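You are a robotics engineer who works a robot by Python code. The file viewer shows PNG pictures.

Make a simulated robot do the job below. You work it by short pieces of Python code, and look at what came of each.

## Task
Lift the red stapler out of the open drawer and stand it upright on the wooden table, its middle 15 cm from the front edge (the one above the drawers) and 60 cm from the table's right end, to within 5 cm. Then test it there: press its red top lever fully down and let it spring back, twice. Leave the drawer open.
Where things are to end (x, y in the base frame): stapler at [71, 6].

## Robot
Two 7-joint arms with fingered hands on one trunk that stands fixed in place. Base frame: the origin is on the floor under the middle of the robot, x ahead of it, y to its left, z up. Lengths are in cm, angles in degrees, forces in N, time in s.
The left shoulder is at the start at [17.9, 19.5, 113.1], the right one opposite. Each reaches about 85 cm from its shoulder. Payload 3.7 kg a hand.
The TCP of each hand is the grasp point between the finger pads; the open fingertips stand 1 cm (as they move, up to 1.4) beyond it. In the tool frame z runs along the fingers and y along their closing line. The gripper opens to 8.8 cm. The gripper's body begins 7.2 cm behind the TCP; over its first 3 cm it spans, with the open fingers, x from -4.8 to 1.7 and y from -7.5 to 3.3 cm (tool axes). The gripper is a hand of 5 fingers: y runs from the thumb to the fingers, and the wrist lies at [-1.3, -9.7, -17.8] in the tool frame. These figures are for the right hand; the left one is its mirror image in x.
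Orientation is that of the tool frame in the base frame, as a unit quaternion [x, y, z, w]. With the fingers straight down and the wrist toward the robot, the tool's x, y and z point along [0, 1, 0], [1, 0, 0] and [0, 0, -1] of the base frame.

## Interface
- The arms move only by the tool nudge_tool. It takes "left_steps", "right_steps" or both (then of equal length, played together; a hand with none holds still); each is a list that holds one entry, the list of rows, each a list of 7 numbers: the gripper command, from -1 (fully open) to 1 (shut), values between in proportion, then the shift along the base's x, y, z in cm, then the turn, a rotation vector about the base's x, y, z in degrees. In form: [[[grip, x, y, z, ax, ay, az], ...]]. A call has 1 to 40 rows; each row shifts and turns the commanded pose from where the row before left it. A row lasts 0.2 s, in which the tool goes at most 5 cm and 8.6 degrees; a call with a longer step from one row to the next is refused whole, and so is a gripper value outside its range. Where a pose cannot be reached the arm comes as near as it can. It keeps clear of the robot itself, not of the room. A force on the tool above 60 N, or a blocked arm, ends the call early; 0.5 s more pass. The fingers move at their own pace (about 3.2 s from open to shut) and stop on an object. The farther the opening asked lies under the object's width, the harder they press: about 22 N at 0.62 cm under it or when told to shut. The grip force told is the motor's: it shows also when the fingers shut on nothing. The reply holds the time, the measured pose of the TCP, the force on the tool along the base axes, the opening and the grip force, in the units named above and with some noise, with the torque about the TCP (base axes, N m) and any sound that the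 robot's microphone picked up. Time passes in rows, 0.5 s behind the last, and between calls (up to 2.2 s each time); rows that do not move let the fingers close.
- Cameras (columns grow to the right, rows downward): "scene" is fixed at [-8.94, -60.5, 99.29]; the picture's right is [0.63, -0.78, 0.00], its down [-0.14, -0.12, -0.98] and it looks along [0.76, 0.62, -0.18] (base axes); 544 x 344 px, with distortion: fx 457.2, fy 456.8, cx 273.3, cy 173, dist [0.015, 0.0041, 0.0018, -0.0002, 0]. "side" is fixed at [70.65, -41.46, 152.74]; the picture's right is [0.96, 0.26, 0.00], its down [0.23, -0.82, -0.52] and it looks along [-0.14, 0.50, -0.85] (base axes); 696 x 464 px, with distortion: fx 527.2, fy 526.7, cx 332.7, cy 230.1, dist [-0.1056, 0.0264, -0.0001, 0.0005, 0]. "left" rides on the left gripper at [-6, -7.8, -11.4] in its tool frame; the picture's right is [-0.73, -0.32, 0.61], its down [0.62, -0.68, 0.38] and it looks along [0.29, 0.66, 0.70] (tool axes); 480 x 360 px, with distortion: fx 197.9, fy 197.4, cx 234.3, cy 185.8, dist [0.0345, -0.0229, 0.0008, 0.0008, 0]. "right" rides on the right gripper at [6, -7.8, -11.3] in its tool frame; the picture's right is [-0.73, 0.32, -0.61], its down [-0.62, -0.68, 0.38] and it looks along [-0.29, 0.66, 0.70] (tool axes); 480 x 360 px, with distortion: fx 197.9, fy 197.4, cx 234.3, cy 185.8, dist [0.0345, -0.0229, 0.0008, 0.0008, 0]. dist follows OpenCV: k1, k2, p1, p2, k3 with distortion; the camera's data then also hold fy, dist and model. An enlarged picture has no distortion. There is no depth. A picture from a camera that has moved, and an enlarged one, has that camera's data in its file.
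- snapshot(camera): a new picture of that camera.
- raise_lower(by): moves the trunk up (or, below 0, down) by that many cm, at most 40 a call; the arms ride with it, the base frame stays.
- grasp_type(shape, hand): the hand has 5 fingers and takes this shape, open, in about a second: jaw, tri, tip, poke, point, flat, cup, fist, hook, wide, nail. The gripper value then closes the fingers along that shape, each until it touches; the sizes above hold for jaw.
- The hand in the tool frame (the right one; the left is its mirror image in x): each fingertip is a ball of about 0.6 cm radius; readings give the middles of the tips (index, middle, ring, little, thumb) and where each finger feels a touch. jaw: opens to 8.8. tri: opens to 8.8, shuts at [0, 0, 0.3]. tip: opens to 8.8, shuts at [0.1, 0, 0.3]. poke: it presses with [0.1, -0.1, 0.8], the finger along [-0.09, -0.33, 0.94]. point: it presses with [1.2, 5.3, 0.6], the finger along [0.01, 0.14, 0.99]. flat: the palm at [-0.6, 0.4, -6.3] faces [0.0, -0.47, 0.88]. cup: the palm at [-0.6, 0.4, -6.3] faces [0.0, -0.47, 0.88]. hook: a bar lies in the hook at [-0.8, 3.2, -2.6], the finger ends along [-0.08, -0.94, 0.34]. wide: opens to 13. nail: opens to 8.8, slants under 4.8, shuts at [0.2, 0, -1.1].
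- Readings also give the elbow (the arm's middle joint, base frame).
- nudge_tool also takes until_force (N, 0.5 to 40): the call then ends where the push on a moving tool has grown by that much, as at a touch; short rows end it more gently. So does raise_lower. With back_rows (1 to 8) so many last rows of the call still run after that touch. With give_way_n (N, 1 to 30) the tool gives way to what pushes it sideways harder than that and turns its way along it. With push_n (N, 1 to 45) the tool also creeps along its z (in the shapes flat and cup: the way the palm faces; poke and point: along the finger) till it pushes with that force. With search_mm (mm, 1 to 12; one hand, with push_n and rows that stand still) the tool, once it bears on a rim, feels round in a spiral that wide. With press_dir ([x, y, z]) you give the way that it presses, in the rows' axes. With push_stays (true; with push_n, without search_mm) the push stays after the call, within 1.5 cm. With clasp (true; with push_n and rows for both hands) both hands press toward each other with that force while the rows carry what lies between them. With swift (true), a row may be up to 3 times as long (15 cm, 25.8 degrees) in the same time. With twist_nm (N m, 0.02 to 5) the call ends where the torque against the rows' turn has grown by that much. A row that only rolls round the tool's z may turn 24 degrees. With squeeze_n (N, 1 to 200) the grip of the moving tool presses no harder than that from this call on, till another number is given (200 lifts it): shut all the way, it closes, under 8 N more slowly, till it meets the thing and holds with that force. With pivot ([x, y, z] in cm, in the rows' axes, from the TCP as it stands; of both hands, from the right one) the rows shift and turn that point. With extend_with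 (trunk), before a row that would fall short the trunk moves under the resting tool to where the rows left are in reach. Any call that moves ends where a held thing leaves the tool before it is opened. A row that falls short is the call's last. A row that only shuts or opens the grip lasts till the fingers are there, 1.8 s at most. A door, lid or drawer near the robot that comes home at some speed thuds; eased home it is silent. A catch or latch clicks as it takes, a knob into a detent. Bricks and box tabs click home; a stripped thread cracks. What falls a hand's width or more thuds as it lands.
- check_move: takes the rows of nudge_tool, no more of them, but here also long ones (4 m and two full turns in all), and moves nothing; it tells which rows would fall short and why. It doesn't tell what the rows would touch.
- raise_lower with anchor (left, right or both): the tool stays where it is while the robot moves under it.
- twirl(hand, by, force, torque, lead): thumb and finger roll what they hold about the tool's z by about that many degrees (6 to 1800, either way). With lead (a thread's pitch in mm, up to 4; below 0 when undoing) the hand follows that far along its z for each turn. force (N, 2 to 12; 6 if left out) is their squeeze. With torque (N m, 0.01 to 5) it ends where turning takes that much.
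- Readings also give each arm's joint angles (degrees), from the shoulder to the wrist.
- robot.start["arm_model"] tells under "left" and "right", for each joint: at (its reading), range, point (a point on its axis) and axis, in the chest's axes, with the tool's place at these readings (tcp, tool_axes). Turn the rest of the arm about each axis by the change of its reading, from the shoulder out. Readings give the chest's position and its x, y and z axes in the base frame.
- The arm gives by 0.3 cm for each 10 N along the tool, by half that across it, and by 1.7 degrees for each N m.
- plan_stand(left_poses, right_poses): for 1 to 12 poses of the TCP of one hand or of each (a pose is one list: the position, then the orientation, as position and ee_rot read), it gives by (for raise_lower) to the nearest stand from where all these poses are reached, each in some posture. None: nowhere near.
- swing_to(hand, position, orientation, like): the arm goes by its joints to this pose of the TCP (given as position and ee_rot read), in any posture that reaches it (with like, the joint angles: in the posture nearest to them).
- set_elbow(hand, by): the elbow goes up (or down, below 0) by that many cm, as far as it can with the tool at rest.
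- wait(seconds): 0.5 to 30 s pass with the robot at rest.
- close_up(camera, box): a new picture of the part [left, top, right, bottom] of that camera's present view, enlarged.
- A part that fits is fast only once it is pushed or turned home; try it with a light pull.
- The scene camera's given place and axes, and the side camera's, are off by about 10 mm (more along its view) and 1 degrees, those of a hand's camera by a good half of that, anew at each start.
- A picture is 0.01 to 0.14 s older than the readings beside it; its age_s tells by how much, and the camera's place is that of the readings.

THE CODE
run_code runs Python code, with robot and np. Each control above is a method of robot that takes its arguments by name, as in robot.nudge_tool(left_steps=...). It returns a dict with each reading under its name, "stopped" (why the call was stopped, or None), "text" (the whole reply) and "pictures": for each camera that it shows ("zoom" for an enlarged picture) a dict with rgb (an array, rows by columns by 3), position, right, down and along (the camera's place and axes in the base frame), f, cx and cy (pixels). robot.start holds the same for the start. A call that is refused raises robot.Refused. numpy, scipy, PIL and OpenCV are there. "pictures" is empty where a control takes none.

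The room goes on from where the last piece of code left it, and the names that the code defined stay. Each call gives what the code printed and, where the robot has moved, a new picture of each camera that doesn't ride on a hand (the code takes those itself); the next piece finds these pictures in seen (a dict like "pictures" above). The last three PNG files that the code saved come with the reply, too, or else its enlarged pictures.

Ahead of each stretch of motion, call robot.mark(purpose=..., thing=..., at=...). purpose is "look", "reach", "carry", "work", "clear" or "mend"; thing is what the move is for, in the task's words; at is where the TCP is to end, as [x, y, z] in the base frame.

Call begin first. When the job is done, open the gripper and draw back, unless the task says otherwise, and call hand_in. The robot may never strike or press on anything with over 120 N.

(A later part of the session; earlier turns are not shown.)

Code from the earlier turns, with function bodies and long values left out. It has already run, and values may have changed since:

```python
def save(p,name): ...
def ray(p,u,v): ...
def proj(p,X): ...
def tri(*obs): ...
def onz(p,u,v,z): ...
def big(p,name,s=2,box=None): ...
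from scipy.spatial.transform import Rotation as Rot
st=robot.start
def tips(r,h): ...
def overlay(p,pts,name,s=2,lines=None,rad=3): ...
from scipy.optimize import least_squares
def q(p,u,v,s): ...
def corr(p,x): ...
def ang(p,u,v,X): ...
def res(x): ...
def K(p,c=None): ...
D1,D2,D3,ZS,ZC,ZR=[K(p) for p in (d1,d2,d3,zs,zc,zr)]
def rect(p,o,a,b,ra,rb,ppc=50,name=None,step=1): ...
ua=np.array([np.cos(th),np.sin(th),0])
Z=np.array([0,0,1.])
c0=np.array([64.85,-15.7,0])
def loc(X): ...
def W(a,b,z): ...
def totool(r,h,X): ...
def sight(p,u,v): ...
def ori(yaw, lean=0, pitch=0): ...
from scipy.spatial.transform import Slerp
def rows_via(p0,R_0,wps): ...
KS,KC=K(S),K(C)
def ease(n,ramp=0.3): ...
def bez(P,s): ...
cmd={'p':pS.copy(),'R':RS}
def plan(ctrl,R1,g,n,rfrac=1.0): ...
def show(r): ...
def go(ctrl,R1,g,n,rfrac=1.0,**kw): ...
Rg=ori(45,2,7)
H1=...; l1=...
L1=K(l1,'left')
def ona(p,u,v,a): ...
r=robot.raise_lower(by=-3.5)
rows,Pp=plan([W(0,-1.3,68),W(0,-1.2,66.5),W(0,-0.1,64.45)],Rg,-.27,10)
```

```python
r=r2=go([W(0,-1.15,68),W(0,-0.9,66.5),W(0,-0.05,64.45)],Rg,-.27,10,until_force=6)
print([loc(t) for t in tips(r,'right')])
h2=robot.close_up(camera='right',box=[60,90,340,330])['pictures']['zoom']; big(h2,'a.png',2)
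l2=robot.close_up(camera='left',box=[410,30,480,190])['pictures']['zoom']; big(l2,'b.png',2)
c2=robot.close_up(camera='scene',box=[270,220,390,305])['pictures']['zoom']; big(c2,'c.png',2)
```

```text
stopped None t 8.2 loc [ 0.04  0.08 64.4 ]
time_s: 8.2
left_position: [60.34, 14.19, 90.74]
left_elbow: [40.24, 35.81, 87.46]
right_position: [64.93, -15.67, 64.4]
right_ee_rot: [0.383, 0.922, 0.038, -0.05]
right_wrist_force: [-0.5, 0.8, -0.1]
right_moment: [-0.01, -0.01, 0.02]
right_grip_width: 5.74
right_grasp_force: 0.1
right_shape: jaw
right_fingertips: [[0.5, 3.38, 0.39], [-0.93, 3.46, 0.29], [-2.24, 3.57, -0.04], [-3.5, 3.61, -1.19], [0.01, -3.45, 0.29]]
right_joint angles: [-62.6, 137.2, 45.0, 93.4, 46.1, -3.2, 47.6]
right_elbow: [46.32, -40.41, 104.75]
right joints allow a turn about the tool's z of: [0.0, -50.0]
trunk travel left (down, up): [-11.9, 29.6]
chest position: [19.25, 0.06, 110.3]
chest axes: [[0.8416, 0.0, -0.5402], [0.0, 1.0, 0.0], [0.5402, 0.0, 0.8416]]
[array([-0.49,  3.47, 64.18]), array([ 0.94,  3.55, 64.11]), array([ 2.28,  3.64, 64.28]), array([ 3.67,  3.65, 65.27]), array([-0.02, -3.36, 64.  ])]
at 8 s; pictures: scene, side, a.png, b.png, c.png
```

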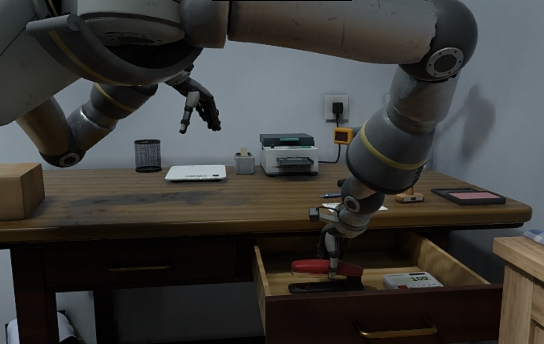

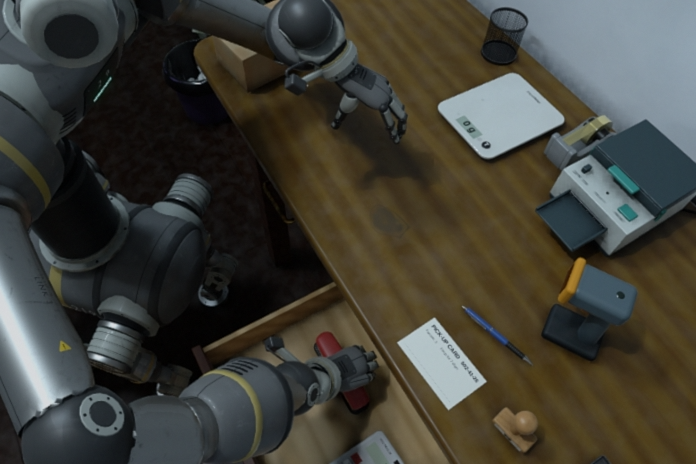

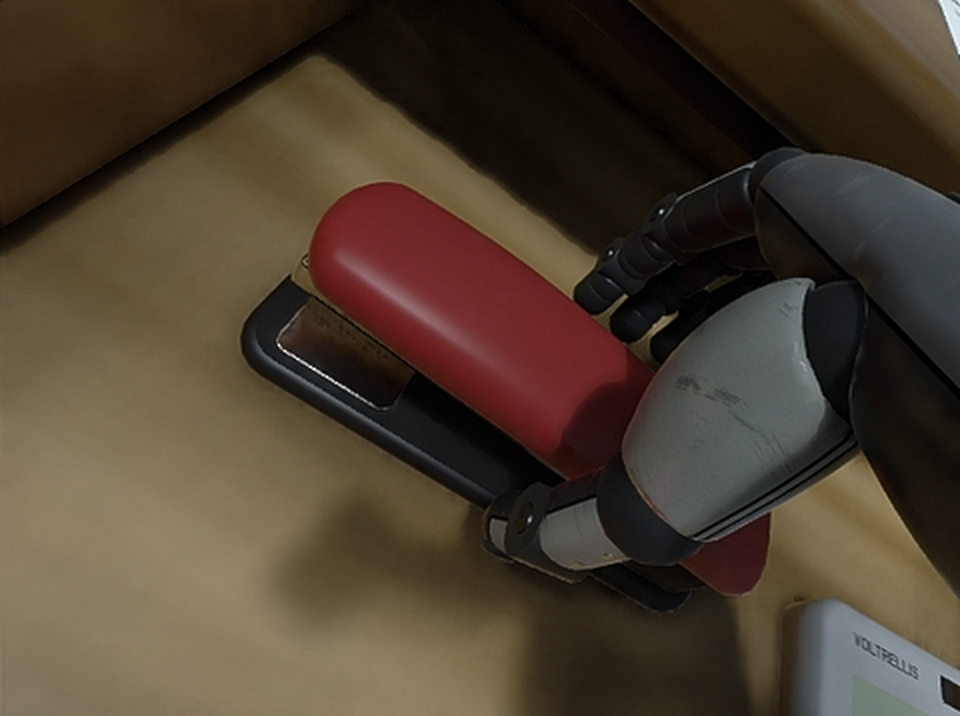

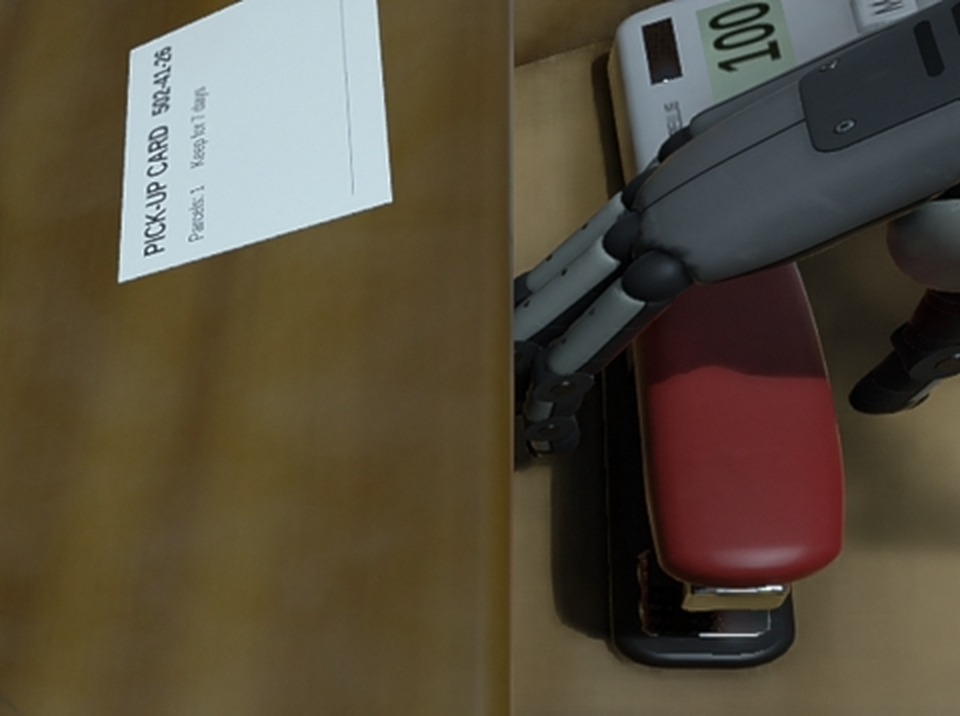

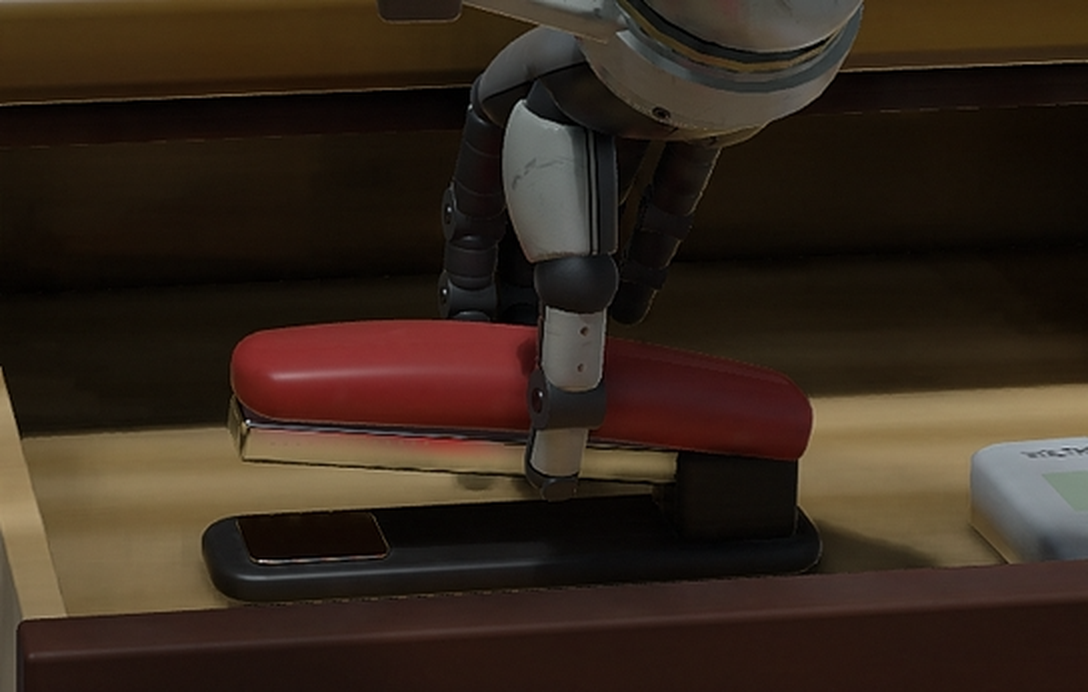

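```python
r=r3=robot.nudge_tool(right_steps=[[[1,0,0,0,0,0,0]]],squeeze_n=22); show(r)
print([loc(t) for t in tips(r,'right')])
h3=robot.close_up(camera='right',box=[60,90,340,330])['pictures']['zoom']; big(h3,'a.png',2)
l3=robot.close_up(camera='left',box=[410,30,480,190])['pictures']['zoom']; big(l3,'b.png',2)
c3=robot.close_up(camera='scene',box=[270,220,390,305])['pictures']['zoom']; big(c3,'c.png',2)
```

```text
stopped None t 10.3 loc [ 0.06  0.09 64.37]
time_s: 10.3
left_position: [60.35, 14.19, 90.74]
left_elbow: [40.24, 35.81, 87.46]
right_position: [64.96, -15.68, 64.37]
right_ee_rot: [0.382, 0.922, 0.038, -0.049]
right_wrist_force: [1.1, -0.6, 0.4]
right_mean force: [0.13, -0.1, 0.08]
right_moment: [-0.08, -0.06, 0.05]
right_grip_width: 2.28
right_grasp_force: 22.4
right_shape: jaw
right_fingertips: [[0.38, 1.63, 0.31], [-1.11, 1.66, 0.3], [-2.44, 1.9, 0.08], [-3.7, 1.6, -0.94], [0.23, -2.07, 0.12]]
right_touch: [[0.47, 1.73, -0.42], [-0.95, 1.3, 0.05], [-2.33, 1.42, -0.23], [-3.6, 1.31, -0.91], [0.09, -1.88, -0.31]]
right_joint angles: [-62.7, 137.2, 45.2, 93.4, 45.9, -3.4, 47.5]
right_elbow: [46.52, -40.69, 104.72]
right joints allow a turn about the tool's z of: [0.0, -50.0]
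trunk travel left (down, up): [-11.9, 29.6]
chest position: [19.26, 0.06, 110.3]
chest axes: [[0.8415, 0.0, -0.5402], [0.0, 1.0, 0.0], [0.5402, 0.0, 0.8415]]
[array([-0.35,  1.73, 64.16]), array([ 1.13,  1.76, 63.99]), array([ 2.48,  2.  , 64.06]), array([ 3.85,  1.67, 64.91]), array([-0.18, -1.97, 64.21])]
at 10 s; pictures: scene, side, a.png, b.png, c.png
```

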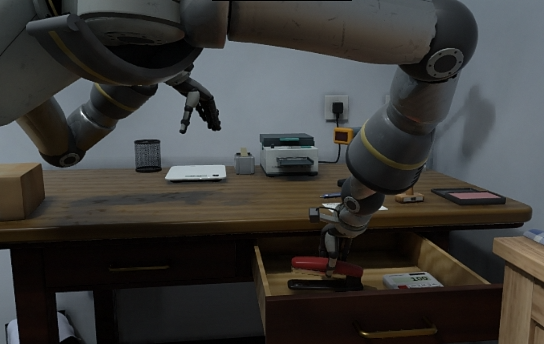

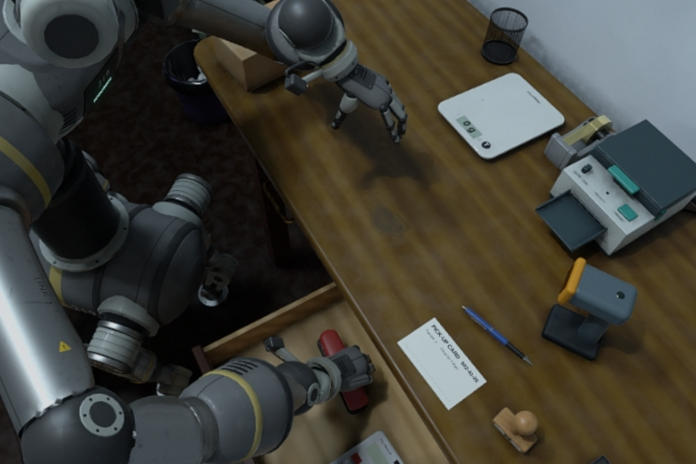

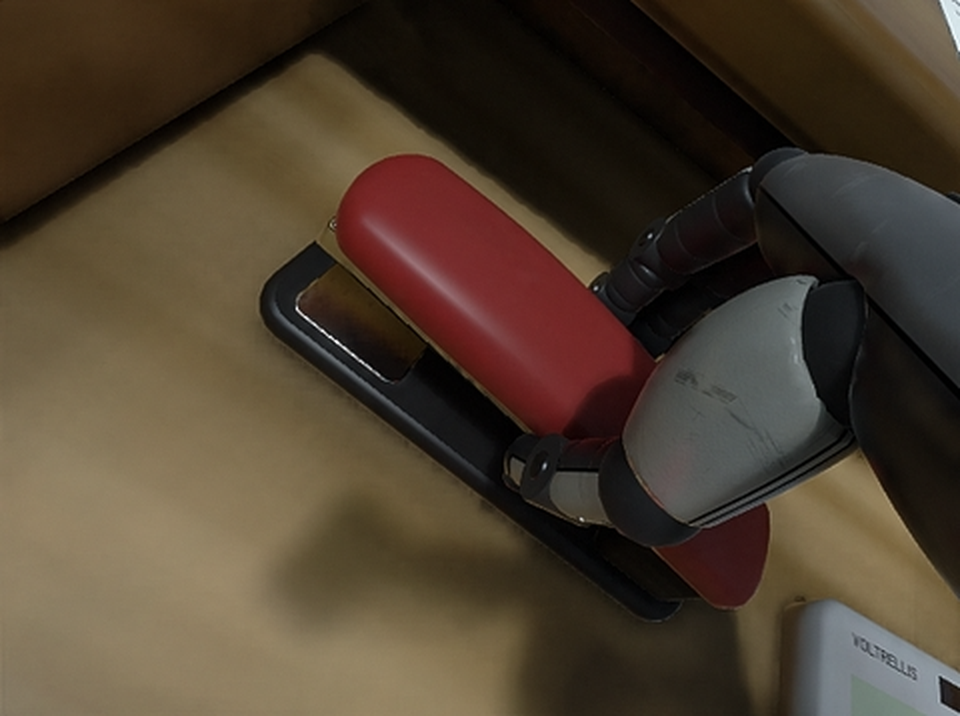

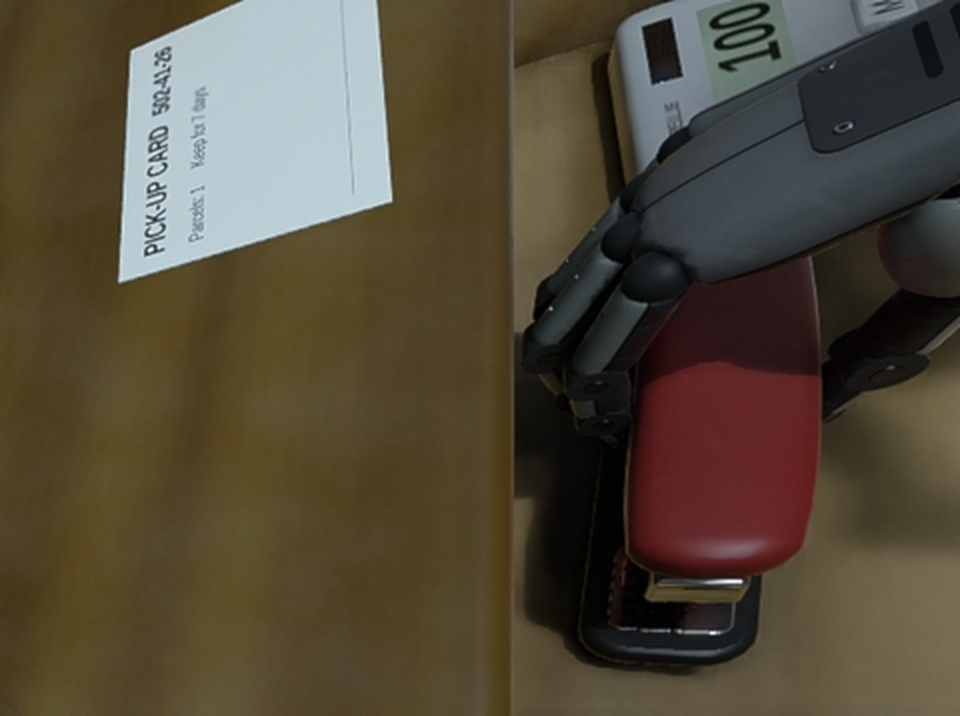

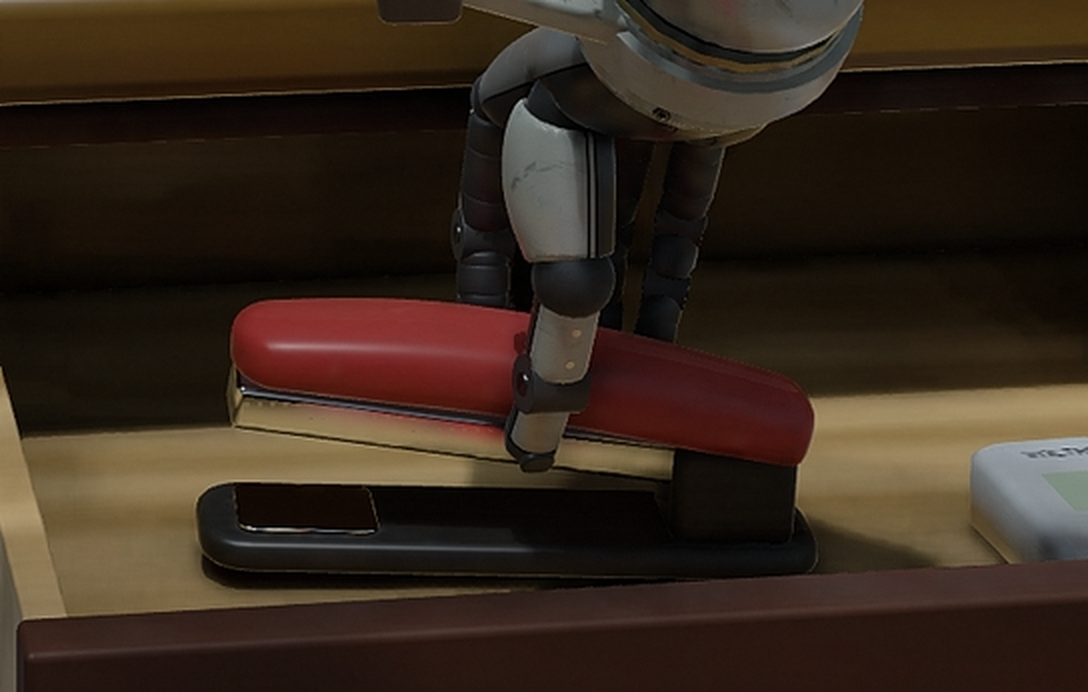

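```python
from scipy.interpolate import CubicSpline
def poly(P,n,rad=4.0,ramp=.25):
    P=[np.array(p,float) for p in P]; out=[P[0]]
    for a,b,c in zip(P,P[1:],P[2:]):
        r1=min(rad,np.linalg.norm(b-a)/2); r2=min(rad,np.linalg.norm(c-b)/2)
        s=b+(a-b)/np.linalg.norm(a-b)*r1; e=b+(c-b)/np.linalg.norm(c-b)*r2
        out+=[(1-t)**2*s+2*t*(1-t)*b+t*t*e for t in np.linspace(0,1,20)]
    B=np.array(out+[P[-1]]); L=np.r_[0,np.cumsum(np.linalg.norm(np.diff(B,axis=0),axis=1))]; s=ease(n,ramp)
    return np.stack([np.interp(s*L[-1],L,B[:,j]) for j in range(3)],1),s
def plan2(wp,R1,g,n,s0=0,s1=1,rad=4.0):
    Pp,s=poly([cmd['p']]+list(wp),n,rad); sl=Slerp([0,1],Rot.concatenate([cmd['R'],R1]))
    return rows_via(cmd['p'],cmd['R'],[(g,Pp[i],sl(np.clip((s[i]-s0)/(s1-s0),0,1))) for i in range(n)]),Pp
def yawed(d): return Rot.from_euler('z',d,degrees=True)*Rg
for d in (0,5,15,25,35,45):
    rows,Pp=plan2([W(0,-1.5,67.5),W(0,-1.8,82.5),W(-10.7,20,81.5),W(-10.8,20,79)],yawed(d),1,28,.35,1,5)
    print(d,robot.check_move(right_steps=[rows])['text'].split('\n')[0])
```

```text
0 right hand would fall short: row 22, 23, 24, 25, 27 (row 22: joint 1, 2 at its end (1 is at the shoulder); short by 1.9 cm and 0.0 degrees; another posture of the arm reaches the last pose; with extend_with the robot looks for a place from which the rows are in reach)
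5 right hand would fall short: row 22, 23, 24, 25, 27 (row 22: joint 1, 2 at its end (1 is at the shoulder); short by 2.0 cm and 0.0 degrees; another posture of the arm reaches the last pose; with extend_with the robot looks for a place from which the rows are in reach)
15 right hand would fall short: row 21, 22, 23, 24, 25, 27 (row 21: joint 1, 2 at its end (1 is at the shoulder); short by 0.4 cm and 0.0 degrees; another posture of the arm reaches the last pose; with extend_with the robot looks for a place from which the rows are in reach)
25 right hand would fall short: row 21, 22, 23, 24, 25, 27 (row 21: joint 2, 7 at its end (1 is at the shoulder); short by 1.1 cm and 1.0 degrees; another posture of the arm reaches the last pose; with extend_with the robot looks for a place from which the rows are in reach)
35 right hand would fall short: row 21, 22, 23, 24, 25, 27 (row 21: joint 1, 2 at its end (1 is at the shoulder); short by 1.5 cm and 2.0 degrees; another posture of the arm reaches the last pose; with extend_with the robot looks for a place from which the rows are in reach)
45 right hand would fall short: row 21, 22, 23, 24, 25, 27 (row 21: joint 1, 2 at its end (1 is at the shoulder); short by 2.2 cm and 3.0 degrees; another posture of the arm reaches the last pose; with extend_with the robot looks for a place from which the rows are in reach)
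at 10 s; pictures: scene, side
```

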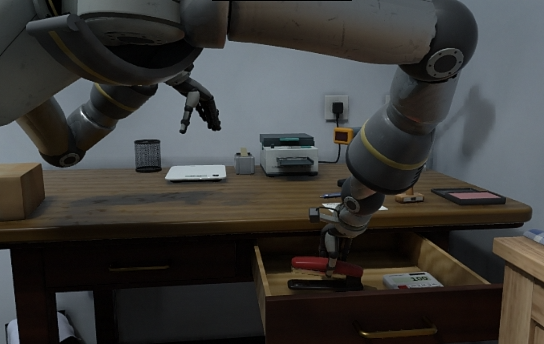

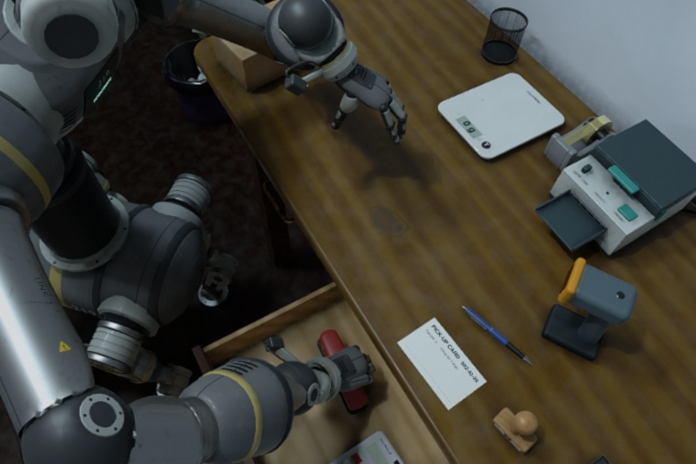

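```python
AM=st['arm_model']
def rotm(a,t):
    a=a/np.linalg.norm(a);Kx=np.array([[0,-a[2],a[1]],[a[2],0,-a[0]],[-a[1],a[0],0]]);return np.eye(3)+np.sin(t)*Kx+(1-np.cos(t))*Kx@Kx
def fk(qq,rd,h='right'):
    m=AM[h];R=np.eye(3);t=np.zeros(3);P=[]
    for i in range(7):
        p=np.array(m['point'][i]);P.append(R@p+t)
        Ri=rotm(np.array(m['axis'][i]),np.radians(qq[i]-m['at'][i])); t=t+R@(p-Ri@p); R=R@Ri
    Cc=np.array(rd['chest axes']).T;cp=np.array(rd['chest position'])
    return Cc@(R@np.array(m['tcp'])+t)+cp, Cc@R@np.array(m['tool_axes']).T, np.array(P)@Cc.T+cp
print(fk(r3['right_joint angles'],r3)[0],r3['right_position'])
rng_=np.array(AM['right']['range'])
def ik(p,R,q0,rd,w=1e-3,h='right'):
    f=lambda x:(lambda a:np.r_[a[0]-p,20*Rot.from_matrix(a[1]@R.as_matrix().T).as_rotvec(),w*(x-q0)])(fk(x,rd,h))
    s=least_squares(f,np.clip(q0,rng_[:,0]+.1,rng_[:,1]-.1),bounds=(rng_[:,0],rng_[:,1])); return s.x,np.linalg.norm(s.fun[:6])
qn=np.array(r3['right_joint angles'])
for z in np.arange(66,88,2): qn,e=ik(W(0,-2,z),Rg,qn,r3)
qL=qn; print('lift',qL,e,fk(qL,r3)[2][3])
print('same branch',ik(np.array([71,6,78.]),Rg,qL,r3))
rs=np.random.RandomState(0);sols=[]
for i in range(120):
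    x,e=ik(np.array([70,2,85.]),Rg,rs.uniform(rng_[:,0],rng_[:,1]),r3)
    if e<.1: sols.append(x)
def dev(qa,qb):
    F=[fk(qa+(qb-qa)*t,r3) for t in np.linspace(0,1,25)];P=np.array([f[0] for f in F]);d=P[-1]-P[0]
    s=np.clip((P-P[0])@d/max(d@d,1e-6),0,1)
    return np.linalg.norm(P-P[0]-s[:,None]*d,axis=1).max(),P[:,2].min(),max(np.degrees(np.arccos(-f[1][2,2])) for f in F)
for x in sorted(sols,key=lambda x:dev(qL,x)[0])[:40]: print(x.round(0),fk(x,r3)[2][3].round(0),np.round(dev(qL,x),1))
```

```text
[ 64.98 -15.61  64.38] [64.96, -15.68, 64.37]
lift [-11.21 147.    10.25 116.62  52.91   8.77  65.69] 0.00040854132267632696 [ 42.63 -37.12 127.49]
same branch (array([-66.  , 147.  ,  76.94,  99.31,  59.2 , -30.13,  40.12]), np.float64(4.713514227003876))
[  69.    0.  -21.   99. -148.   95.  172.] [ 43. -19.  84.] [13.4 77.5 30.8]
[  69.    0.  -21.   99. -148.   95.  172.] [ 43. -19.  84.] [13.4 77.5 30.8]
[  69.    0.  -21.   99. -148.   95.  172.] [ 43. -19.  84.] [13.4 77.5 30.8]
[  69.    0.  -21.   99. -148.   95.  172.] [ 43. -19.  84.] [13.4 77.5 30.8]
[  69.    0.  -21.   99. -148.   95.  172.] [ 43. -19.  84.] [13.4 77.5 30.8]
[  69.    0.  -21.   99. -148.   95.  172.] [ 43. -19.  84.] [13.4 77.5 30.8]
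[  79.   17.  -41.   99. -131.   81. -172.] [ 46. -27.  88.] [16.9 81.5 98.9]
[  79.   17.  -41.   99. -131.   81. -172.] [ 46. -27.  88.] [16.9 81.5 98.9]
[  79.   17.  -41.   99. -131.   81. -172.] [ 46. -27.  88.] [16.9 81.5 98.9]
[  79.   17.  -41.   99. -131.   81. -172.] [ 46. -27.  88.] [16.9 81.5 98.9]
[  84.   22.  -50.   99. -126.   75. -167.] [ 47. -30.  91.] [17.9 82.  98. ]
[  85.   23.  -50.   99. -126.   74. -166.] [ 47. -30.  91.] [18.  82.1 98. ]
[  97.   30.  -68.   99. -118.   62. -159.] [ 49. -33.  97.] [20.3 83.  97.8]
[ 109.   32.  -84.   99. -112.   52. -153.] [ 50. -35. 102.] [22.4 83.8 98.3]
[ 116.   32.  -93.   99. -109.   47. -150.] [ 50. -35. 105.] [23.5 84.1 99.1]
[ 120.   32.  -99.   99. -107.   42. -148.] [ 51. -34. 107.] [24.2 84.3 99.8]
[ 122.   31. -102.   99. -106.   41. -148.] [ 51. -34. 108.] [ 24.6  84.4 100.1]
[ 131.   29. -113.   99. -102.   33. -144.] [ 51. -33. 112.] [ 25.8  84.6 101.5]
[ 142.   23. -128.   99.   84.  -21.   40.] [ 51. -31. 118.] [26.4 80.3 45.2]
[ 129.   30. -110.   99.   77.  -35.   35.] [ 51. -34. 111.] [27.4 79.8 35. ]
[ 96.  29. -66.  99.  62. -64.  21.] [ 49. -33.  97.] [27.8 77.7 18. ]
[ 96.  29. -66.  99.  61. -64.  21.] [ 49. -33.  96.] [27.8 77.7 17.8]
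[113.  32. -89.  99.  70. -49.  29.] [ 50. -35. 104.] [27.8 79.  25.8]
[ 99.  30. -70.  99.  63. -61.  22.] [ 49. -34.  98.] [27.8 78.  19.2]
[ 93.  28. -62.  99.  60. -66.  19.] [ 48. -33.  95.] [27.8 77.5 16.7]
[100.  30. -72.  99.  64. -60.  23.] [ 49. -34.  98.] [27.8 78.1 19.8]
[ 148.   18. -138.   99.  -92.   12. -138.] [ 51. -28. 121.] [ 27.8  83.1 104.4]
[101.  31. -74.  99.  65. -59.  24.] [ 49. -34.  99.] [27.8 78.2 20.4]
[109.  32. -84.  99.  68. -52.  27.] [ 50. -35. 102.] [27.9 78.7 23.9]
[ 90.  26. -58.  99.  58. -69.  17.] [ 48. -32.  94.] [27.9 77.2 15.7]
[106.  32. -80.  99.  67. -55.  26.] [ 50. -34. 101.] [27.9 78.5 22.4]
[ 87.  24. -54.  99.  56. -72.  15.] [ 47. -31.  92.] [27.9 76.9 14.8]
[ 85.  23. -51.  99.  55. -73.  14.] [ 47. -30.  92.] [27.9 76.7 15. ]
[ 84.  22. -49.  99.  54. -75.  13.] [ 47. -30.  91.] [28.  76.5 15.1]
[ 84.  22. -49.  99.  53. -75.  13.] [ 47. -30.  91.] [28.  76.5 15.2]
[ 83.  22. -48.  99.  53. -76.  12.] [ 47. -30.  91.] [28.  76.5 15.2]
[ 150.   16. -141.   99.  -89.    9. -138.] [ 51. -27. 122.] [ 28.1  82.4 104.8]
[ 80.  18. -42.  99.  50. -80.   9.] [ 46. -28.  89.] [28.1 76.  15.7]
[ 79.  18. -41.  99.  49. -81.   8.] [ 46. -28.  89.] [28.1 75.9 15.8]
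[ 77.  16. -39.  99.  47. -83.   7.] [ 45. -27.  88.] [28.2 75.7 16.2]
at 10 s; pictures: none, as the robot has not moved
```

```python
from scipy.optimize import minimize
pA=W(0,-2,73);pB=np.array([71,6,82.])
def sing(R,zmin=77):
    def f(x):
        a=fk(np.r_[x[0],90,x[1:]],r3); return np.linalg.norm(a[0]-pA)+np.linalg.norm(a[0]-pB)+500*np.sum(Rot.from_matrix(a[1]@R.as_matrix().T).as_rotvec()**2)+5*max(0,zmin-a[0][2])**2+1e-4*x[0]**2
    s=minimize(f,[0,0,125,50,-30,50]); qq=np.r_[s.x[0],90,s.x[1:]]; return qq.round(0),fk(qq,r3)[0],s.fun
for R in (Rg,yawed(-15),ori(45,15,7)):
    a=sing(R); print(a,loc(a[1]))
import time
t0=time.time()
for zz in (77,81):
  for x,y in [(52,-24),(49,-24),(46,-24),(43,-24),(49,-28),(46,-28),(43,-28),(46,-20),(43,-20),(40,-20)]:
    rows,Pp=plan2([W(0,-1.5,67.5),W(0,-4,73),[x,y,zz],W(-8,2,82),W(-10.7,20,81.5),W(-10.8,20,79)],yawed(5),1,38,.35,1,4)
    print(x,y,zz,robot.check_move(right_steps=[rows])['text'].split('\n')[0][:150])
print(time.time()-t0)
```

```text
(array([ -0.,  90.,  10., 135.,  80., -34.,   1.]), array([ 50.95, -23.13,  82.06]), np.float64(52.241989296719126)) [ -4.58 -15.08  82.06]
(array([ -0.,  90.,   9., 138.,  58., -35.,  31.]), array([ 52.08, -23.59,  81.87]), np.float64(51.20416441930455)) [ -3.45 -14.61  81.87]
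(array([ -0.,  90.,   5., 134.,  76., -18.,   1.]), array([ 53.  , -21.42,  82.46]), np.float64(47.667439584617185)) [ -4.34 -12.43  82.46]
52 -24 77 right hand would fall short: row 30, 31, 32, 33, 34, 36 (row 30: joint 1, 2 at its end (1 is at the shoulder); short by 0.5 cm and 0.0 degrees; anothe
49 -24 77 right hand would fall short: row 31, 32, 33, 34, 35 (row 31: joint 1, 2 at its end (1 is at the shoulder); short by 1.6 cm and 0.0 degrees; another po
46 -24 77 right hand would fall short: row 31, 32, 33, 34, 35 (row 31: joint 1, 2 at its end (1 is at the shoulder); short by 1.4 cm and 0.0 degrees; another po
43 -24 77 every row is in reach
49 -28 77 right hand would fall short: row 31, 32, 33, 34, 35 (row 31: joint 1, 2 at its end (1 is at the shoulder); short by 1.4 cm and 0.0 degrees; another po
46 -28 77 right hand would fall short: row 31, 32, 33, 34, 35 (row 31: joint 1, 2 at its end (1 is at the shoulder); short by 1.0 cm and 0.0 degrees; another po
43 -28 77 every row is in reach
46 -20 77 right hand would fall short: row 31, 32, 33, 34, 35 (row 31: joint 1, 2 at its end (1 is at the shoulder); short by 1.7 cm and 0.0 degrees; another po
43 -20 77 right hand would fall short: row 31, 32, 33, 34, 35 (row 31: joint 1, 2 at its end (1 is at the shoulder); short by 1.2 cm and 0.0 degrees; another po
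40 -20 77 right hand would fall short: row 16, 17, 31, 32, 33, 34, 35, 37 (row 16: joint 4 at its end (1 is at the shoulder); short by 0.5 cm and 0.0 degrees; a
52 -24 81 right hand would fall short: row 30, 31, 32, 33, 34, 36 (row 30: joint 1, 2 at its end (1 is at the shoulder); short by 0.3 cm and 0.0 degrees; anothe
49 -24 81 right hand would fall short: row 31, 32, 33, 34, 35 (row 31: joint 1, 2 at its end (1 is at the shoulder); short by 1.7 cm and 0.0 degrees; another po
46 -24 81 right hand would fall short: row 31, 32, 33, 34, 35 (row 31: joint 1, 2 at its end (1 is at the shoulder); short by 1.3 cm and 0.0 degrees; another po
43 -24 81 right hand would fall short: row 31, 32, 33, 34, 35 (row 31: joint 1, 2 at its end (1 is at the shoulder); short by 0.9 cm and 0.0 degrees; another po
49 -28 81 right hand would fall short: row 31, 32, 33, 34, 35 (row 31: joint 1, 2 at its end (1 is at the shoulder); short by 1.2 cm and 0.0 degrees; another po
46 -28 81 right hand would fall short: row 31, 32, 33, 34, 35 (row 31: joint 1, 2 at its end (1 is at the shoulder); short by 0.9 cm and 0.0 degrees; another po
43 -28 81 right hand would fall short: row 31, 32, 33, 34, 35, 38 (row 31: joint 1, 2 at its end (1 is at the shoulder); short by 0.5 cm and 0.0 degrees; anothe
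46 -20 81 right hand would fall short: row 31, 32, 33, 34, 35 (row 31: joint 1, 2 at its end (1 is at the shoulder); short by 1.6 cm and 0.0 degrees; another po
43 -20 81 right hand would fall short: row 17, 31, 32, 33, 34, 35 (row 17: joint 4 at its end (1 is at the shoulder); short by 1.6 cm and 0.0 degrees; another p
40 -20 81 right hand would fall short: row 16, 17, 31, 32, 33, 34, 35, 38 (row 16: joint 4 at its end (1 is at the shoulder); short by 1.9 cm and 0.0 degrees; a
7.121864080429077
at 10 s; pictures: scene, side
```

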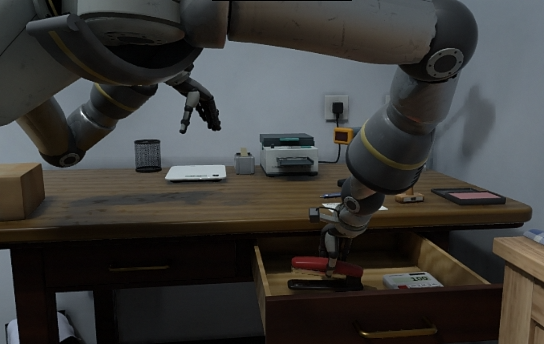

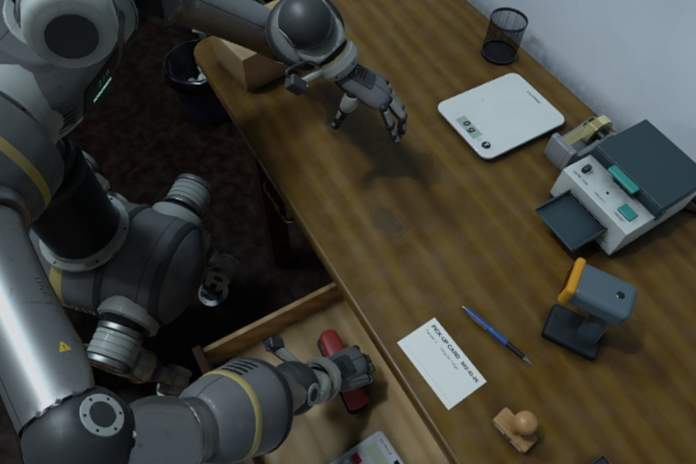

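```python
def track(q0,Pp,Rs,rd):
    qq=np.array(q0,float)
    for p,R in zip(Pp,Rs): qq,e=ik(p,R,qq,rd,w=1e-2)
    return qq
for a,b,z,lean in [(0,-2,82,2),(-1,-6,82,2),(-2,-9,82,2),(-3,-12,82,2),(-4,-15,82,2),(-2,-9,79,2),(-3,-12,79,2),(-2,-9,81,12),(-3,-12,81,12)]:
    Pp,s=poly([cmd['p'],W(0,-1.5,67.5),W(a,b,z)],12); qa=track(r3['right_joint angles'],Pp,[ori(45,2+(lean-2)*t,7) for t in s],r3)
    print('start',a,b,z,lean,qa.round(0))
    for pe in ([70,3,86.],[64,-8,85.],[58,-16,84.]):
      for like in ([85,23,-51,99,55,-73,14],[60,50,-30,120,50,-70,14],[110,32,-84,99,68,-52,27]):
        qb,e=ik(np.array(pe),yawed(5),np.array(like,float),r3)
        P=np.array([fk(qa+(qb-qa)*t,r3)[0] for t in np.linspace(0,1,25)])
        Ltot=np.linalg.norm(W(a,b,z)-cmd['p'])+np.linalg.norm(np.diff(P,axis=0),axis=1).sum()+np.linalg.norm(P[-1]-[71,6,80])
        print('   ',pe,qb.round(0),np.round(dev(qa,qb),1),'mid',P[12].round(0),'L',round(Ltot))
```

```text
9.7] mid [ 62. -40.  83.] L 97
    [64, -8, 85.0] [107.  52. -84. 115.  76. -49.  16.] [25.5 80.8 17.4] mid [ 62. -40.  84.] L 99
    [58, -16, 84.0] [ 67.  62. -40. 126.  75. -62.   3.] [21.  82.   7.7] mid [ 61. -38.  85.] L 90
    [58, -16, 84.0] [ 58.  54. -27. 126.  72. -71.  -0.] [20.4 81.6  7.5] mid [ 61. -37.  84.] L 89
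    [58, -16, 84.0] [105.  70. -85. 126.  80. -44.   7.] [24.7 82.  11.6] mid [ 59. -40.  86.] L 98
start -1 -6 82 2 [-16. 135.  13. 121.  57.   1.  51.]
    [70, 3, 86.0] [ 87.  22. -51.  97.  59. -74.   9.] [22.8 75.7 15. ] mid [ 64. -39.  79.] L 101
    [70, 3, 86.0] [ 83.  18. -44.  97.  54. -79.   5.] [23.1 75.2 13.4] mid [ 64. -40.  78.] L 102
    [70, 3, 86.0] [110.  30. -83.  97.  74. -52.  20.] [21.9 77.5 24.3] mid [ 65. -37.  79.] L 98
    [64, -8, 85.0] [ 77.  42. -45. 115.  66. -72.   7.] [18.8 79.7 10.4] mid [ 61. -37.  82.] L 88
    [64, -8, 85.0] [ 72.  37. -37. 115.  63. -78.   4.] [18.8 79.2  9.5] mid [ 62. -37.  82.] L 88
    [64, -8, 85.0] [107.  52. -84. 115.  76. -49.  16.] [19.4 80.9 17.7] mid [ 61. -36.  83.] L 88
    [58, -16, 84.0] [ 67.  62. -40. 126.  75. -62.   3.] [15.9 82.   7.7] mid [ 59. -35.  84.] L 82
    [58, -16, 84.0] [ 58.  54. -27. 126.  72. -71.  -0.] [15.5 81.7  7.4] mid [ 59. -34.  83.] L 81
    [58, -16, 84.0] [105.  70. -85. 126.  80. -44.   7.] [18.6 82.  11.8] mid [ 58. -37.  84.] L 87
start -2 -9 82 2 [-12. 130.   9. 126.  56.  -1.  47.]
    [70, 3, 86.0] [ 87.  22. -51.  97.  59. -74.   9.] [18.9 76.1 14.9] mid [ 64. -36.  78.] L 94
    [70, 3, 86.0] [ 83.  18. -44.  97.  54. -79.   5.] [19.2 75.6 13.2] mid [ 64. -37.  78.] L 95
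    [70, 3, 86.0] [110.  30. -83.  97.  74. -52.  20.] [17.6 77.7 24.3] mid [ 64. -33.  79.] L 91
    [64, -8, 85.0] [ 77.  42. -45. 115.  66. -72.   7.] [15.1 79.8 10.3] mid [ 61. -34.  81.] L 82
    [64, -8, 85.0] [ 72.  37. -37. 115.  63. -78.   4.] [15.2 79.4  9.4] mid [ 61. -34.  81.] L 82
    [64, -8, 85.0] [107.  52. -84. 115.  76. -49.  16.] [15.2 80.9 17.7] mid [ 60. -33.  82.] L 82
    [58, -16, 84.0] [ 67.  62. -40. 126.  75. -62.   3.] [12.5 82.   7.7] mid [ 58. -33.  83.] L 77
    [58, -16, 84.0] [ 58.  54. -27. 126.  72. -71.  -0.] [12.2 81.7  7.4] mid [ 58. -32.  83.] L 76
    [58, -16, 84.0] [105.  70. -85. 126.  80. -44.   7.] [14.5 82.  11.9] mid [ 57. -34.  84.] L 81
start -3 -12 82 2 [ -6. 125.   2. 130.  55.  -2.  44.]
    [70, 3, 86.0] [ 87.  22. -51.  97.  59. -74.   9.] [15.6 76.4 14.5] mid [ 64. -33.  78.] L 89
    [70, 3, 86.0] [ 83.  18. -44.  97.  54. -79.   5.] [16.1 76.  12.7] mid [ 64. -33.  77.] L 89
    [70, 3, 86.0] [110.  30. -83.  97.  74. -52.  20.] [14.1 77.8 24. ] mid [ 64. -30.  78.] L 86
    [64, -8, 85.0] [ 77.  42. -45. 115.  66. -72.   7.] [12.  79.8 10.1] mid [ 60. -32.  81.] L 78
    [64, -8, 85.0] [ 72.  37. -37. 115.  63. -78.   4.] [12.1 79.5  9.1] mid [ 60. -32.  81.] L 78
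    [64, -8, 85.0] [107.  52. -84. 115.  76. -49.  16.] [11.7 80.7 17.7] mid [ 59. -30.  81.] L 77
    [58, -16, 84.0] [ 67.  62. -40. 126.  75. -62.   3.] [ 9.5 81.9  7.6] mid [ 57. -31.  83.] L 73
    [58, -16, 84.0] [ 58.  54. -27. 126.  72. -71.  -0.] [ 9.3 81.6  7.3] mid [ 57. -30.  82.] L 72
    [58, -16, 84.0] [105.  70. -85. 126.  80. -44.   7.] [10.9 82.  12.1] mid [ 56. -31.  83.] L 76
start -4 -15 82 2 [  1. 122.  -7. 134.  53.  -2.  41.]
    [70, 3, 86.0] [ 87.  22. -51.  97.  59. -74.   9.] [14.4 76.7 13.8] mid [ 63. -30.  77.] L 86
    [70, 3, 86.0] [ 83.  18. -44.  97.  54. -79.   5.] [14.9 76.4 12. ] mid [ 64. -30.  77.] L 86
    [70, 3, 86.0] [110.  30. -83.  97.  74. -52.  20.] [12.3 77.8 23.4] mid [ 63. -27.  78.] L 83
    [64, -8, 85.0] [ 77.  42. -45. 115.  66. -72.   7.] [10.  79.8  9.7] mid [ 59. -29.  80.] L 76
    [64, -8, 85.0] [ 72.  37. -37. 115.  63. -78.   4.] [10.2 79.6  8.6] mid [ 59. -29.  80.] L 76
    [64, -8, 85.0] [107.  52. -84. 115.  76. -49.  16.] [ 9.1 80.5 17.5] mid [ 59. -28.  81.] L 75
    [58, -16, 84.0] [ 67.  62. -40. 126.  75. -62.   3.] [ 7.3 81.7  7.5] mid [ 56. -29.  82.] L 71
    [58, -16, 84.0] [ 58.  54. -27. 126.  72. -71.  -0.] [ 7.3 81.5  7.3] mid [ 56. -29.  82.] L 71
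    [58, -16, 84.0] [105.  70. -85. 126.  80. -44.   7.] [ 8.  81.9 12.1] mid [ 55. -30.  82.] L 74
start -2 -9 79 2 [-21. 125.  15. 124.  53.  -5.  45.]
    [70, 3, 86.0] [ 87.  22. -51.  97.  59. -74.   9.] [19.5 74.3 15.3] mid [ 63. -37.  76.] L 93
    [70, 3, 86.0] [ 83.  18. -44.  97.  54. -79.   5.] [20.  73.8 13.7] mid [ 63. -37.  75.] L 94
    [70, 3, 86.0] [110.  30. -83.  97.  74. -52.  20.] [17.9 75.9 24.3] mid [ 63. -33.  77.] L 89
    [64, -8, 85.0] [ 77.  42. -45. 115.  66. -72.   7.] [15.8 78.5 10.6] mid [ 60. -35.  79.] L 80
    [64, -8, 85.0] [ 72.  37. -37. 115.  63. -78.   4.] [16.  78.1  9.7] mid [ 60. -35.  79.] L 81
    [64, -8, 85.0] [107.  52. -84. 115.  76. -49.  16.] [15.4 79.  17.4] mid [ 60. -33.  80.] L 79
    [58, -16, 84.0] [ 67.  62. -40. 126.  75. -62.   3.] [13.1 79.   7.7] mid [ 58. -33.  82.] L 75
    [58, -16, 84.0] [ 58.  54. -27. 126.  72. -71.  -0.] [13.  79.   7.5] mid [ 58. -33.  81.] L 75
    [58, -16, 84.0] [105.  70. -85. 126.  80. -44.   7.] [14.6 79.  11.5] mid [ 57. -34.  82.] L 78
start -3 -12 79 2 [-15. 120.   9. 128.  52.  -6.  41.]
    [70, 3, 86.0] [ 87.  22. -51.  97.  59. -74.   9.] [15.8 74.6 15. ] mid [ 63. -33.  75.] L 88
    [70, 3, 86.0] [ 83.  18. -44.  97.  54. -79.   5.] [16.3 74.1 13.3] mid [ 63. -34.  75.] L 89
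    [70, 3, 86.0] [110.  30. -83.  97.  74. -52.  20.] [14.  75.9 24.1] mid [ 63. -30.  76.] L 84
    [64, -8, 85.0] [ 77.  42. -45. 115.  66. -72.   7.] [12.3 78.4 10.4] mid [ 59. -32.  79.] L 76
    [64, -8, 85.0] [ 72.  37. -37. 115.  63. -78.   4.] [12.6 78.   9.5] mid [ 59. -32.  79.] L 77
    [64, -8, 85.0] [107.  52. -84. 115.  76. -49.  16.] [11.6 79.  17.4] mid [ 59. -30.  79.] L 75
    [58, -16, 84.0] [ 67.  62. -40. 126.  75. -62.   3.] [ 9.9 79.   7.7] mid [ 57. -31.  81.] L 71
    [58, -16, 84.0] [ 58.  54. -27. 126.  72. -71.  -0.] [ 9.9 79.   7.4] mid [ 57. -31.  81.] L 71
    [58, -16, 84.0] [105.  70. -85. 126.  80. -44.   7.] [10.8 79.  11.7] mid [ 56. -31.  81.] L 73
start -2 -9 81 12 [-20. 112.  18. 126.  49.  -4.  40.]
    [70, 3, 86.0] [ 87.  22. -51.  97.  59. -74.   9.] [16.5 74.9 16.6] mid [ 64. -33.  76.] L 88
    [70, 3, 86.0] [ 83.  18. -44.  97.  54. -79.   5.] [17.2 74.4 14.8] mid [ 64. -34.  75.] L 89
    [70, 3, 86.0] [110.  30. -83.  97.  74. -52.  20.] [14.  76.7 26.2] mid [ 65. -28.  77.] L 82
    [64, -8, 85.0] [ 77.  42. -45. 115.  66. -72.   7.] [12.8 78.9 13.9] mid [ 61. -31.  79.] L 76
    [64, -8, 85.0] [ 72.  37. -37. 115.  63. -78.   4.] [13.3 78.5 13.9] mid [ 61. -32.  79.] L 77
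    [64, -8, 85.0] [107.  52. -84. 115.  76. -49.  16.] [11.2 80.1 19.2] mid [ 61. -29.  80.] L 72
    [58, -16, 84.0] [ 67.  62. -40. 126.  75. -62.   3.] [10.  81.  13.9] mid [ 58. -30.  82.] L 70
    [58, -16, 84.0] [ 58.  54. -27. 126.  72. -71.  -0.] [10.5 81.  13.9] mid [ 58. -31.  81.] L 71
    [58, -16, 84.0] [105.  70. -85. 126.  80. -44.   7.] [ 9.9 81.  13.9] mid [ 58. -29.  82.] L 70
start -3 -12 81 12 [ -9. 109.   5. 130.  49.  -3.  37.]
    [70, 3, 86.0] [ 87.  22. -51.  97.  59. -74.   9.] [13.1 75.6 16. ] mid [ 64. -29.  76.] L 81
    [70, 3, 86.0] [ 83.  18. -44.  97.  54. -79.   5.] [13.6 75.2 14.1] mid [ 64. -29.  76.] L 83
    [70, 3, 86.0] [110.  30. -83.  97.  74. -52.  20.] [10.7 77.  25.6] mid [ 64. -25.  77.] L 77
    [64, -8, 85.0] [ 77.  42. -45. 115.  66. -72.   7.] [ 9.4 79.  13.9] mid [ 60. -28.  79.] L 71
    [64, -8, 85.0] [ 72.  37. -37. 115.  63. -78.   4.] [ 9.8 78.7 13.9] mid [ 60. -29.  79.] L 72
    [64, -8, 85.0] [107.  52. -84. 115.  76. -49.  16.] [ 7.9 80.  19.3] mid [ 60. -26.  80.] L 69
    [58, -16, 84.0] [ 67.  62. -40. 126.  75. -62.   3.] [ 7.  81.  13.9] mid [ 57. -28.  81.] L 67
    [58, -16, 84.0] [ 58.  54. -27. 126.  72. -71.  -0.] [ 7.3 80.8 13.9] mid [ 58. -28.  81.] L 67
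    [58, -16, 84.0] [105.  70. -85. 126.  80. -44.   7.] [ 6.7 81.  13.9] mid [ 57. -27.  81.] L 66
at 10 s; pictures: none, as the robot has not moved
```

```python
def go2(wp,R1,g,n,s0=0,s1=1,rad=4.0,**kw):
    rows,_=plan2(wp,R1,g,n,s0,s1,rad)
    ck=robot.check_move(right_steps=[rows])['text']
    assert ck.startswith('every row'),ck
    r=robot.nudge_tool(right_steps=[rows],**kw)
    if r['stopped'] is None: cmd['p']=np.array(wp[-1],float);cmd['R']=R1
    else: cmd['p']=np.array(r['right_position']);cmd['R']=Rot.from_quat(r['right_ee_rot'])
    show(r); return r
robot.mark(purpose='carry',thing='red stapler',at=[71,6,77.8])
r=r4=go2([W(0,-1.3,67.3),W(-3.5,-13.5,83)],Rg,1,13,rad=3)
h4=robot.close_up(camera='right',box=[60,90,340,330])['pictures']['zoom']; big(h4,'a.png',2)
u,v=proj(KC,cmd['p'])[0]
c4=robot.close_up(camera='scene',box=[int(u-65),int(v-45),int(u+65),int(v+45)])['pictures']['zoom']; big(c4,'c.png',2)
qa=np.array(r['right_joint angles'])
for pe in ([62,-10,84.5],[60,-13,84.],[58,-16,83.5]):
  for like in ([70,50,-40,120,70,-70,4],[85,58,-58,122,74,-60,7],[100,60,-78,122,76,-50,10]):
    qb,e=ik(np.array(pe),yawed(5),np.array(like,float),r)
    P=np.array([fk(qa+(qb-qa)*t,r)[0] for t in np.linspace(0,1,25)])
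    Pp,s=poly([pe,[71,6,82],[71,6,77.8],[67.5,9.5,80],[67.5,9.5,75]],14); qe=track(qb,Pp,[yawed(5)]*14,r)
    print(pe,qb.round(0),np.round(dev(qa,qb),1),'mid',P[12].round(0),'end',qe.round(0),fk(qe,r)[2][3].round(0))
```

```text
stopped None t 13.3 loc [ -3.4  -13.5   82.87]
time_s: 13.3
left_position: [60.36, 14.2, 90.7]
left_elbow: [40.24, 35.81, 87.46]
right_position: [52.9, -22.84, 82.87]
right_ee_rot: [0.383, 0.921, 0.04, -0.05]
right_wrist_force: [-0.7, -0.4, -3.3]
right_moment: [0.05, 0.01, 0.0]
right_grip_width: 1.88
right_grasp_force: 21.8
right_shape: jaw
right_fingertips: [[0.38, 1.37, 0.29], [-0.92, 1.25, 0.36], [-2.33, 1.53, 0.09], [-3.53, 1.67, -1.02], [0.04, -1.9, 0.2]]
right_touch: [[0.48, 1.49, -0.36], [-0.95, 0.98, 0.21], [-2.32, 1.48, -0.39], [-3.49, 1.31, -1.04], [0.01, -1.86, -0.42]]
right_joint angles: [-0.5, 126.0, -3.9, 132.3, 54.9, -0.2, 43.1]
right_elbow: [34.0, -46.48, 123.75]
right joints allow a turn about the tool's z of: [40.0, -280.0]
trunk travel left (down, up): [-11.9, 29.6]
chest position: [19.26, 0.21, 110.4]
chest axes: [[0.8414, -0.0001, -0.5404], [0.0, 1.0, -0.0001], [0.5404, 0.0001, 0.8414]]
[62, -10, 84.5] [ 73.  46. -42. 119.  67. -71.   6.] [ 9.8 80.6  8.8] mid [ 59. -30.  82.] end [ 78.  14. -58.  90.  46. -64.  10.] [ 45. -25.  87.]
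[62, -10, 84.5] [ 86.  53. -59. 119.  72. -60.  10.] [ 9.8 81.  11.2] mid [ 58. -30.  82.] end [ 86.  18. -70.  90.  51. -56.  17.] [ 48. -27.  91.]
[62, -10, 84.5] [101.  57. -78. 119.  75. -51.  14.] [ 9.8 81.3 14.8] mid [ 58. -30.  82.] end [ 96.  20. -84.  90.  56. -48.  25.] [ 50. -28.  95.]
[60, -13, 84.0] [ 68.  53. -39. 122.  70. -68.   4.] [ 8.9 81.2  7.9] mid [ 58. -30.  82.] end [ 77.  14. -57.  90.  46. -64.  10.] [ 45. -25.  87.]
[60, -13, 84.0] [ 83.  60. -58. 122.  74. -57.   8.] [ 9.2 81.5  9.7] mid [ 57. -30.  82.] end [ 86.  18. -70.  90.  51. -56.  17.] [ 48. -27.  91.]
[60, -13, 84.0] [ 99.  63. -78. 122.  77. -49.  11.] [ 9.5 81.7 12.8] mid [ 57. -30.  83.] end [ 96.  20. -84.  90.  56. -48.  25.] [ 50. -28.  95.]
[58, -16, 83.5] [ 63.  60. -36. 125.  74. -64.   1.] [ 8.2 81.7  7.4] mid [ 57. -30.  83.] end [ 77.  14. -58.  90.  46. -64.  10.] [ 45. -25.  87.]
[58, -16, 83.5] [ 80.  67. -57. 125.  77. -53.   4.] [ 8.8 81.9  8.4] mid [ 56. -30.  83.] end [ 87.  18. -70.  90.  52. -56.  18.] [ 48. -27.  91.]
[58, -16, 83.5] [ 98.  70. -78. 125.  79. -46.   6.] [ 9.5 82.  10.9] mid [ 56. -31.  83.] end [ 96.  20. -84.  90.  56. -48.  25.] [ 50. -28.  95.]
at 13 s; pictures: scene, side, a.png, c.png
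```

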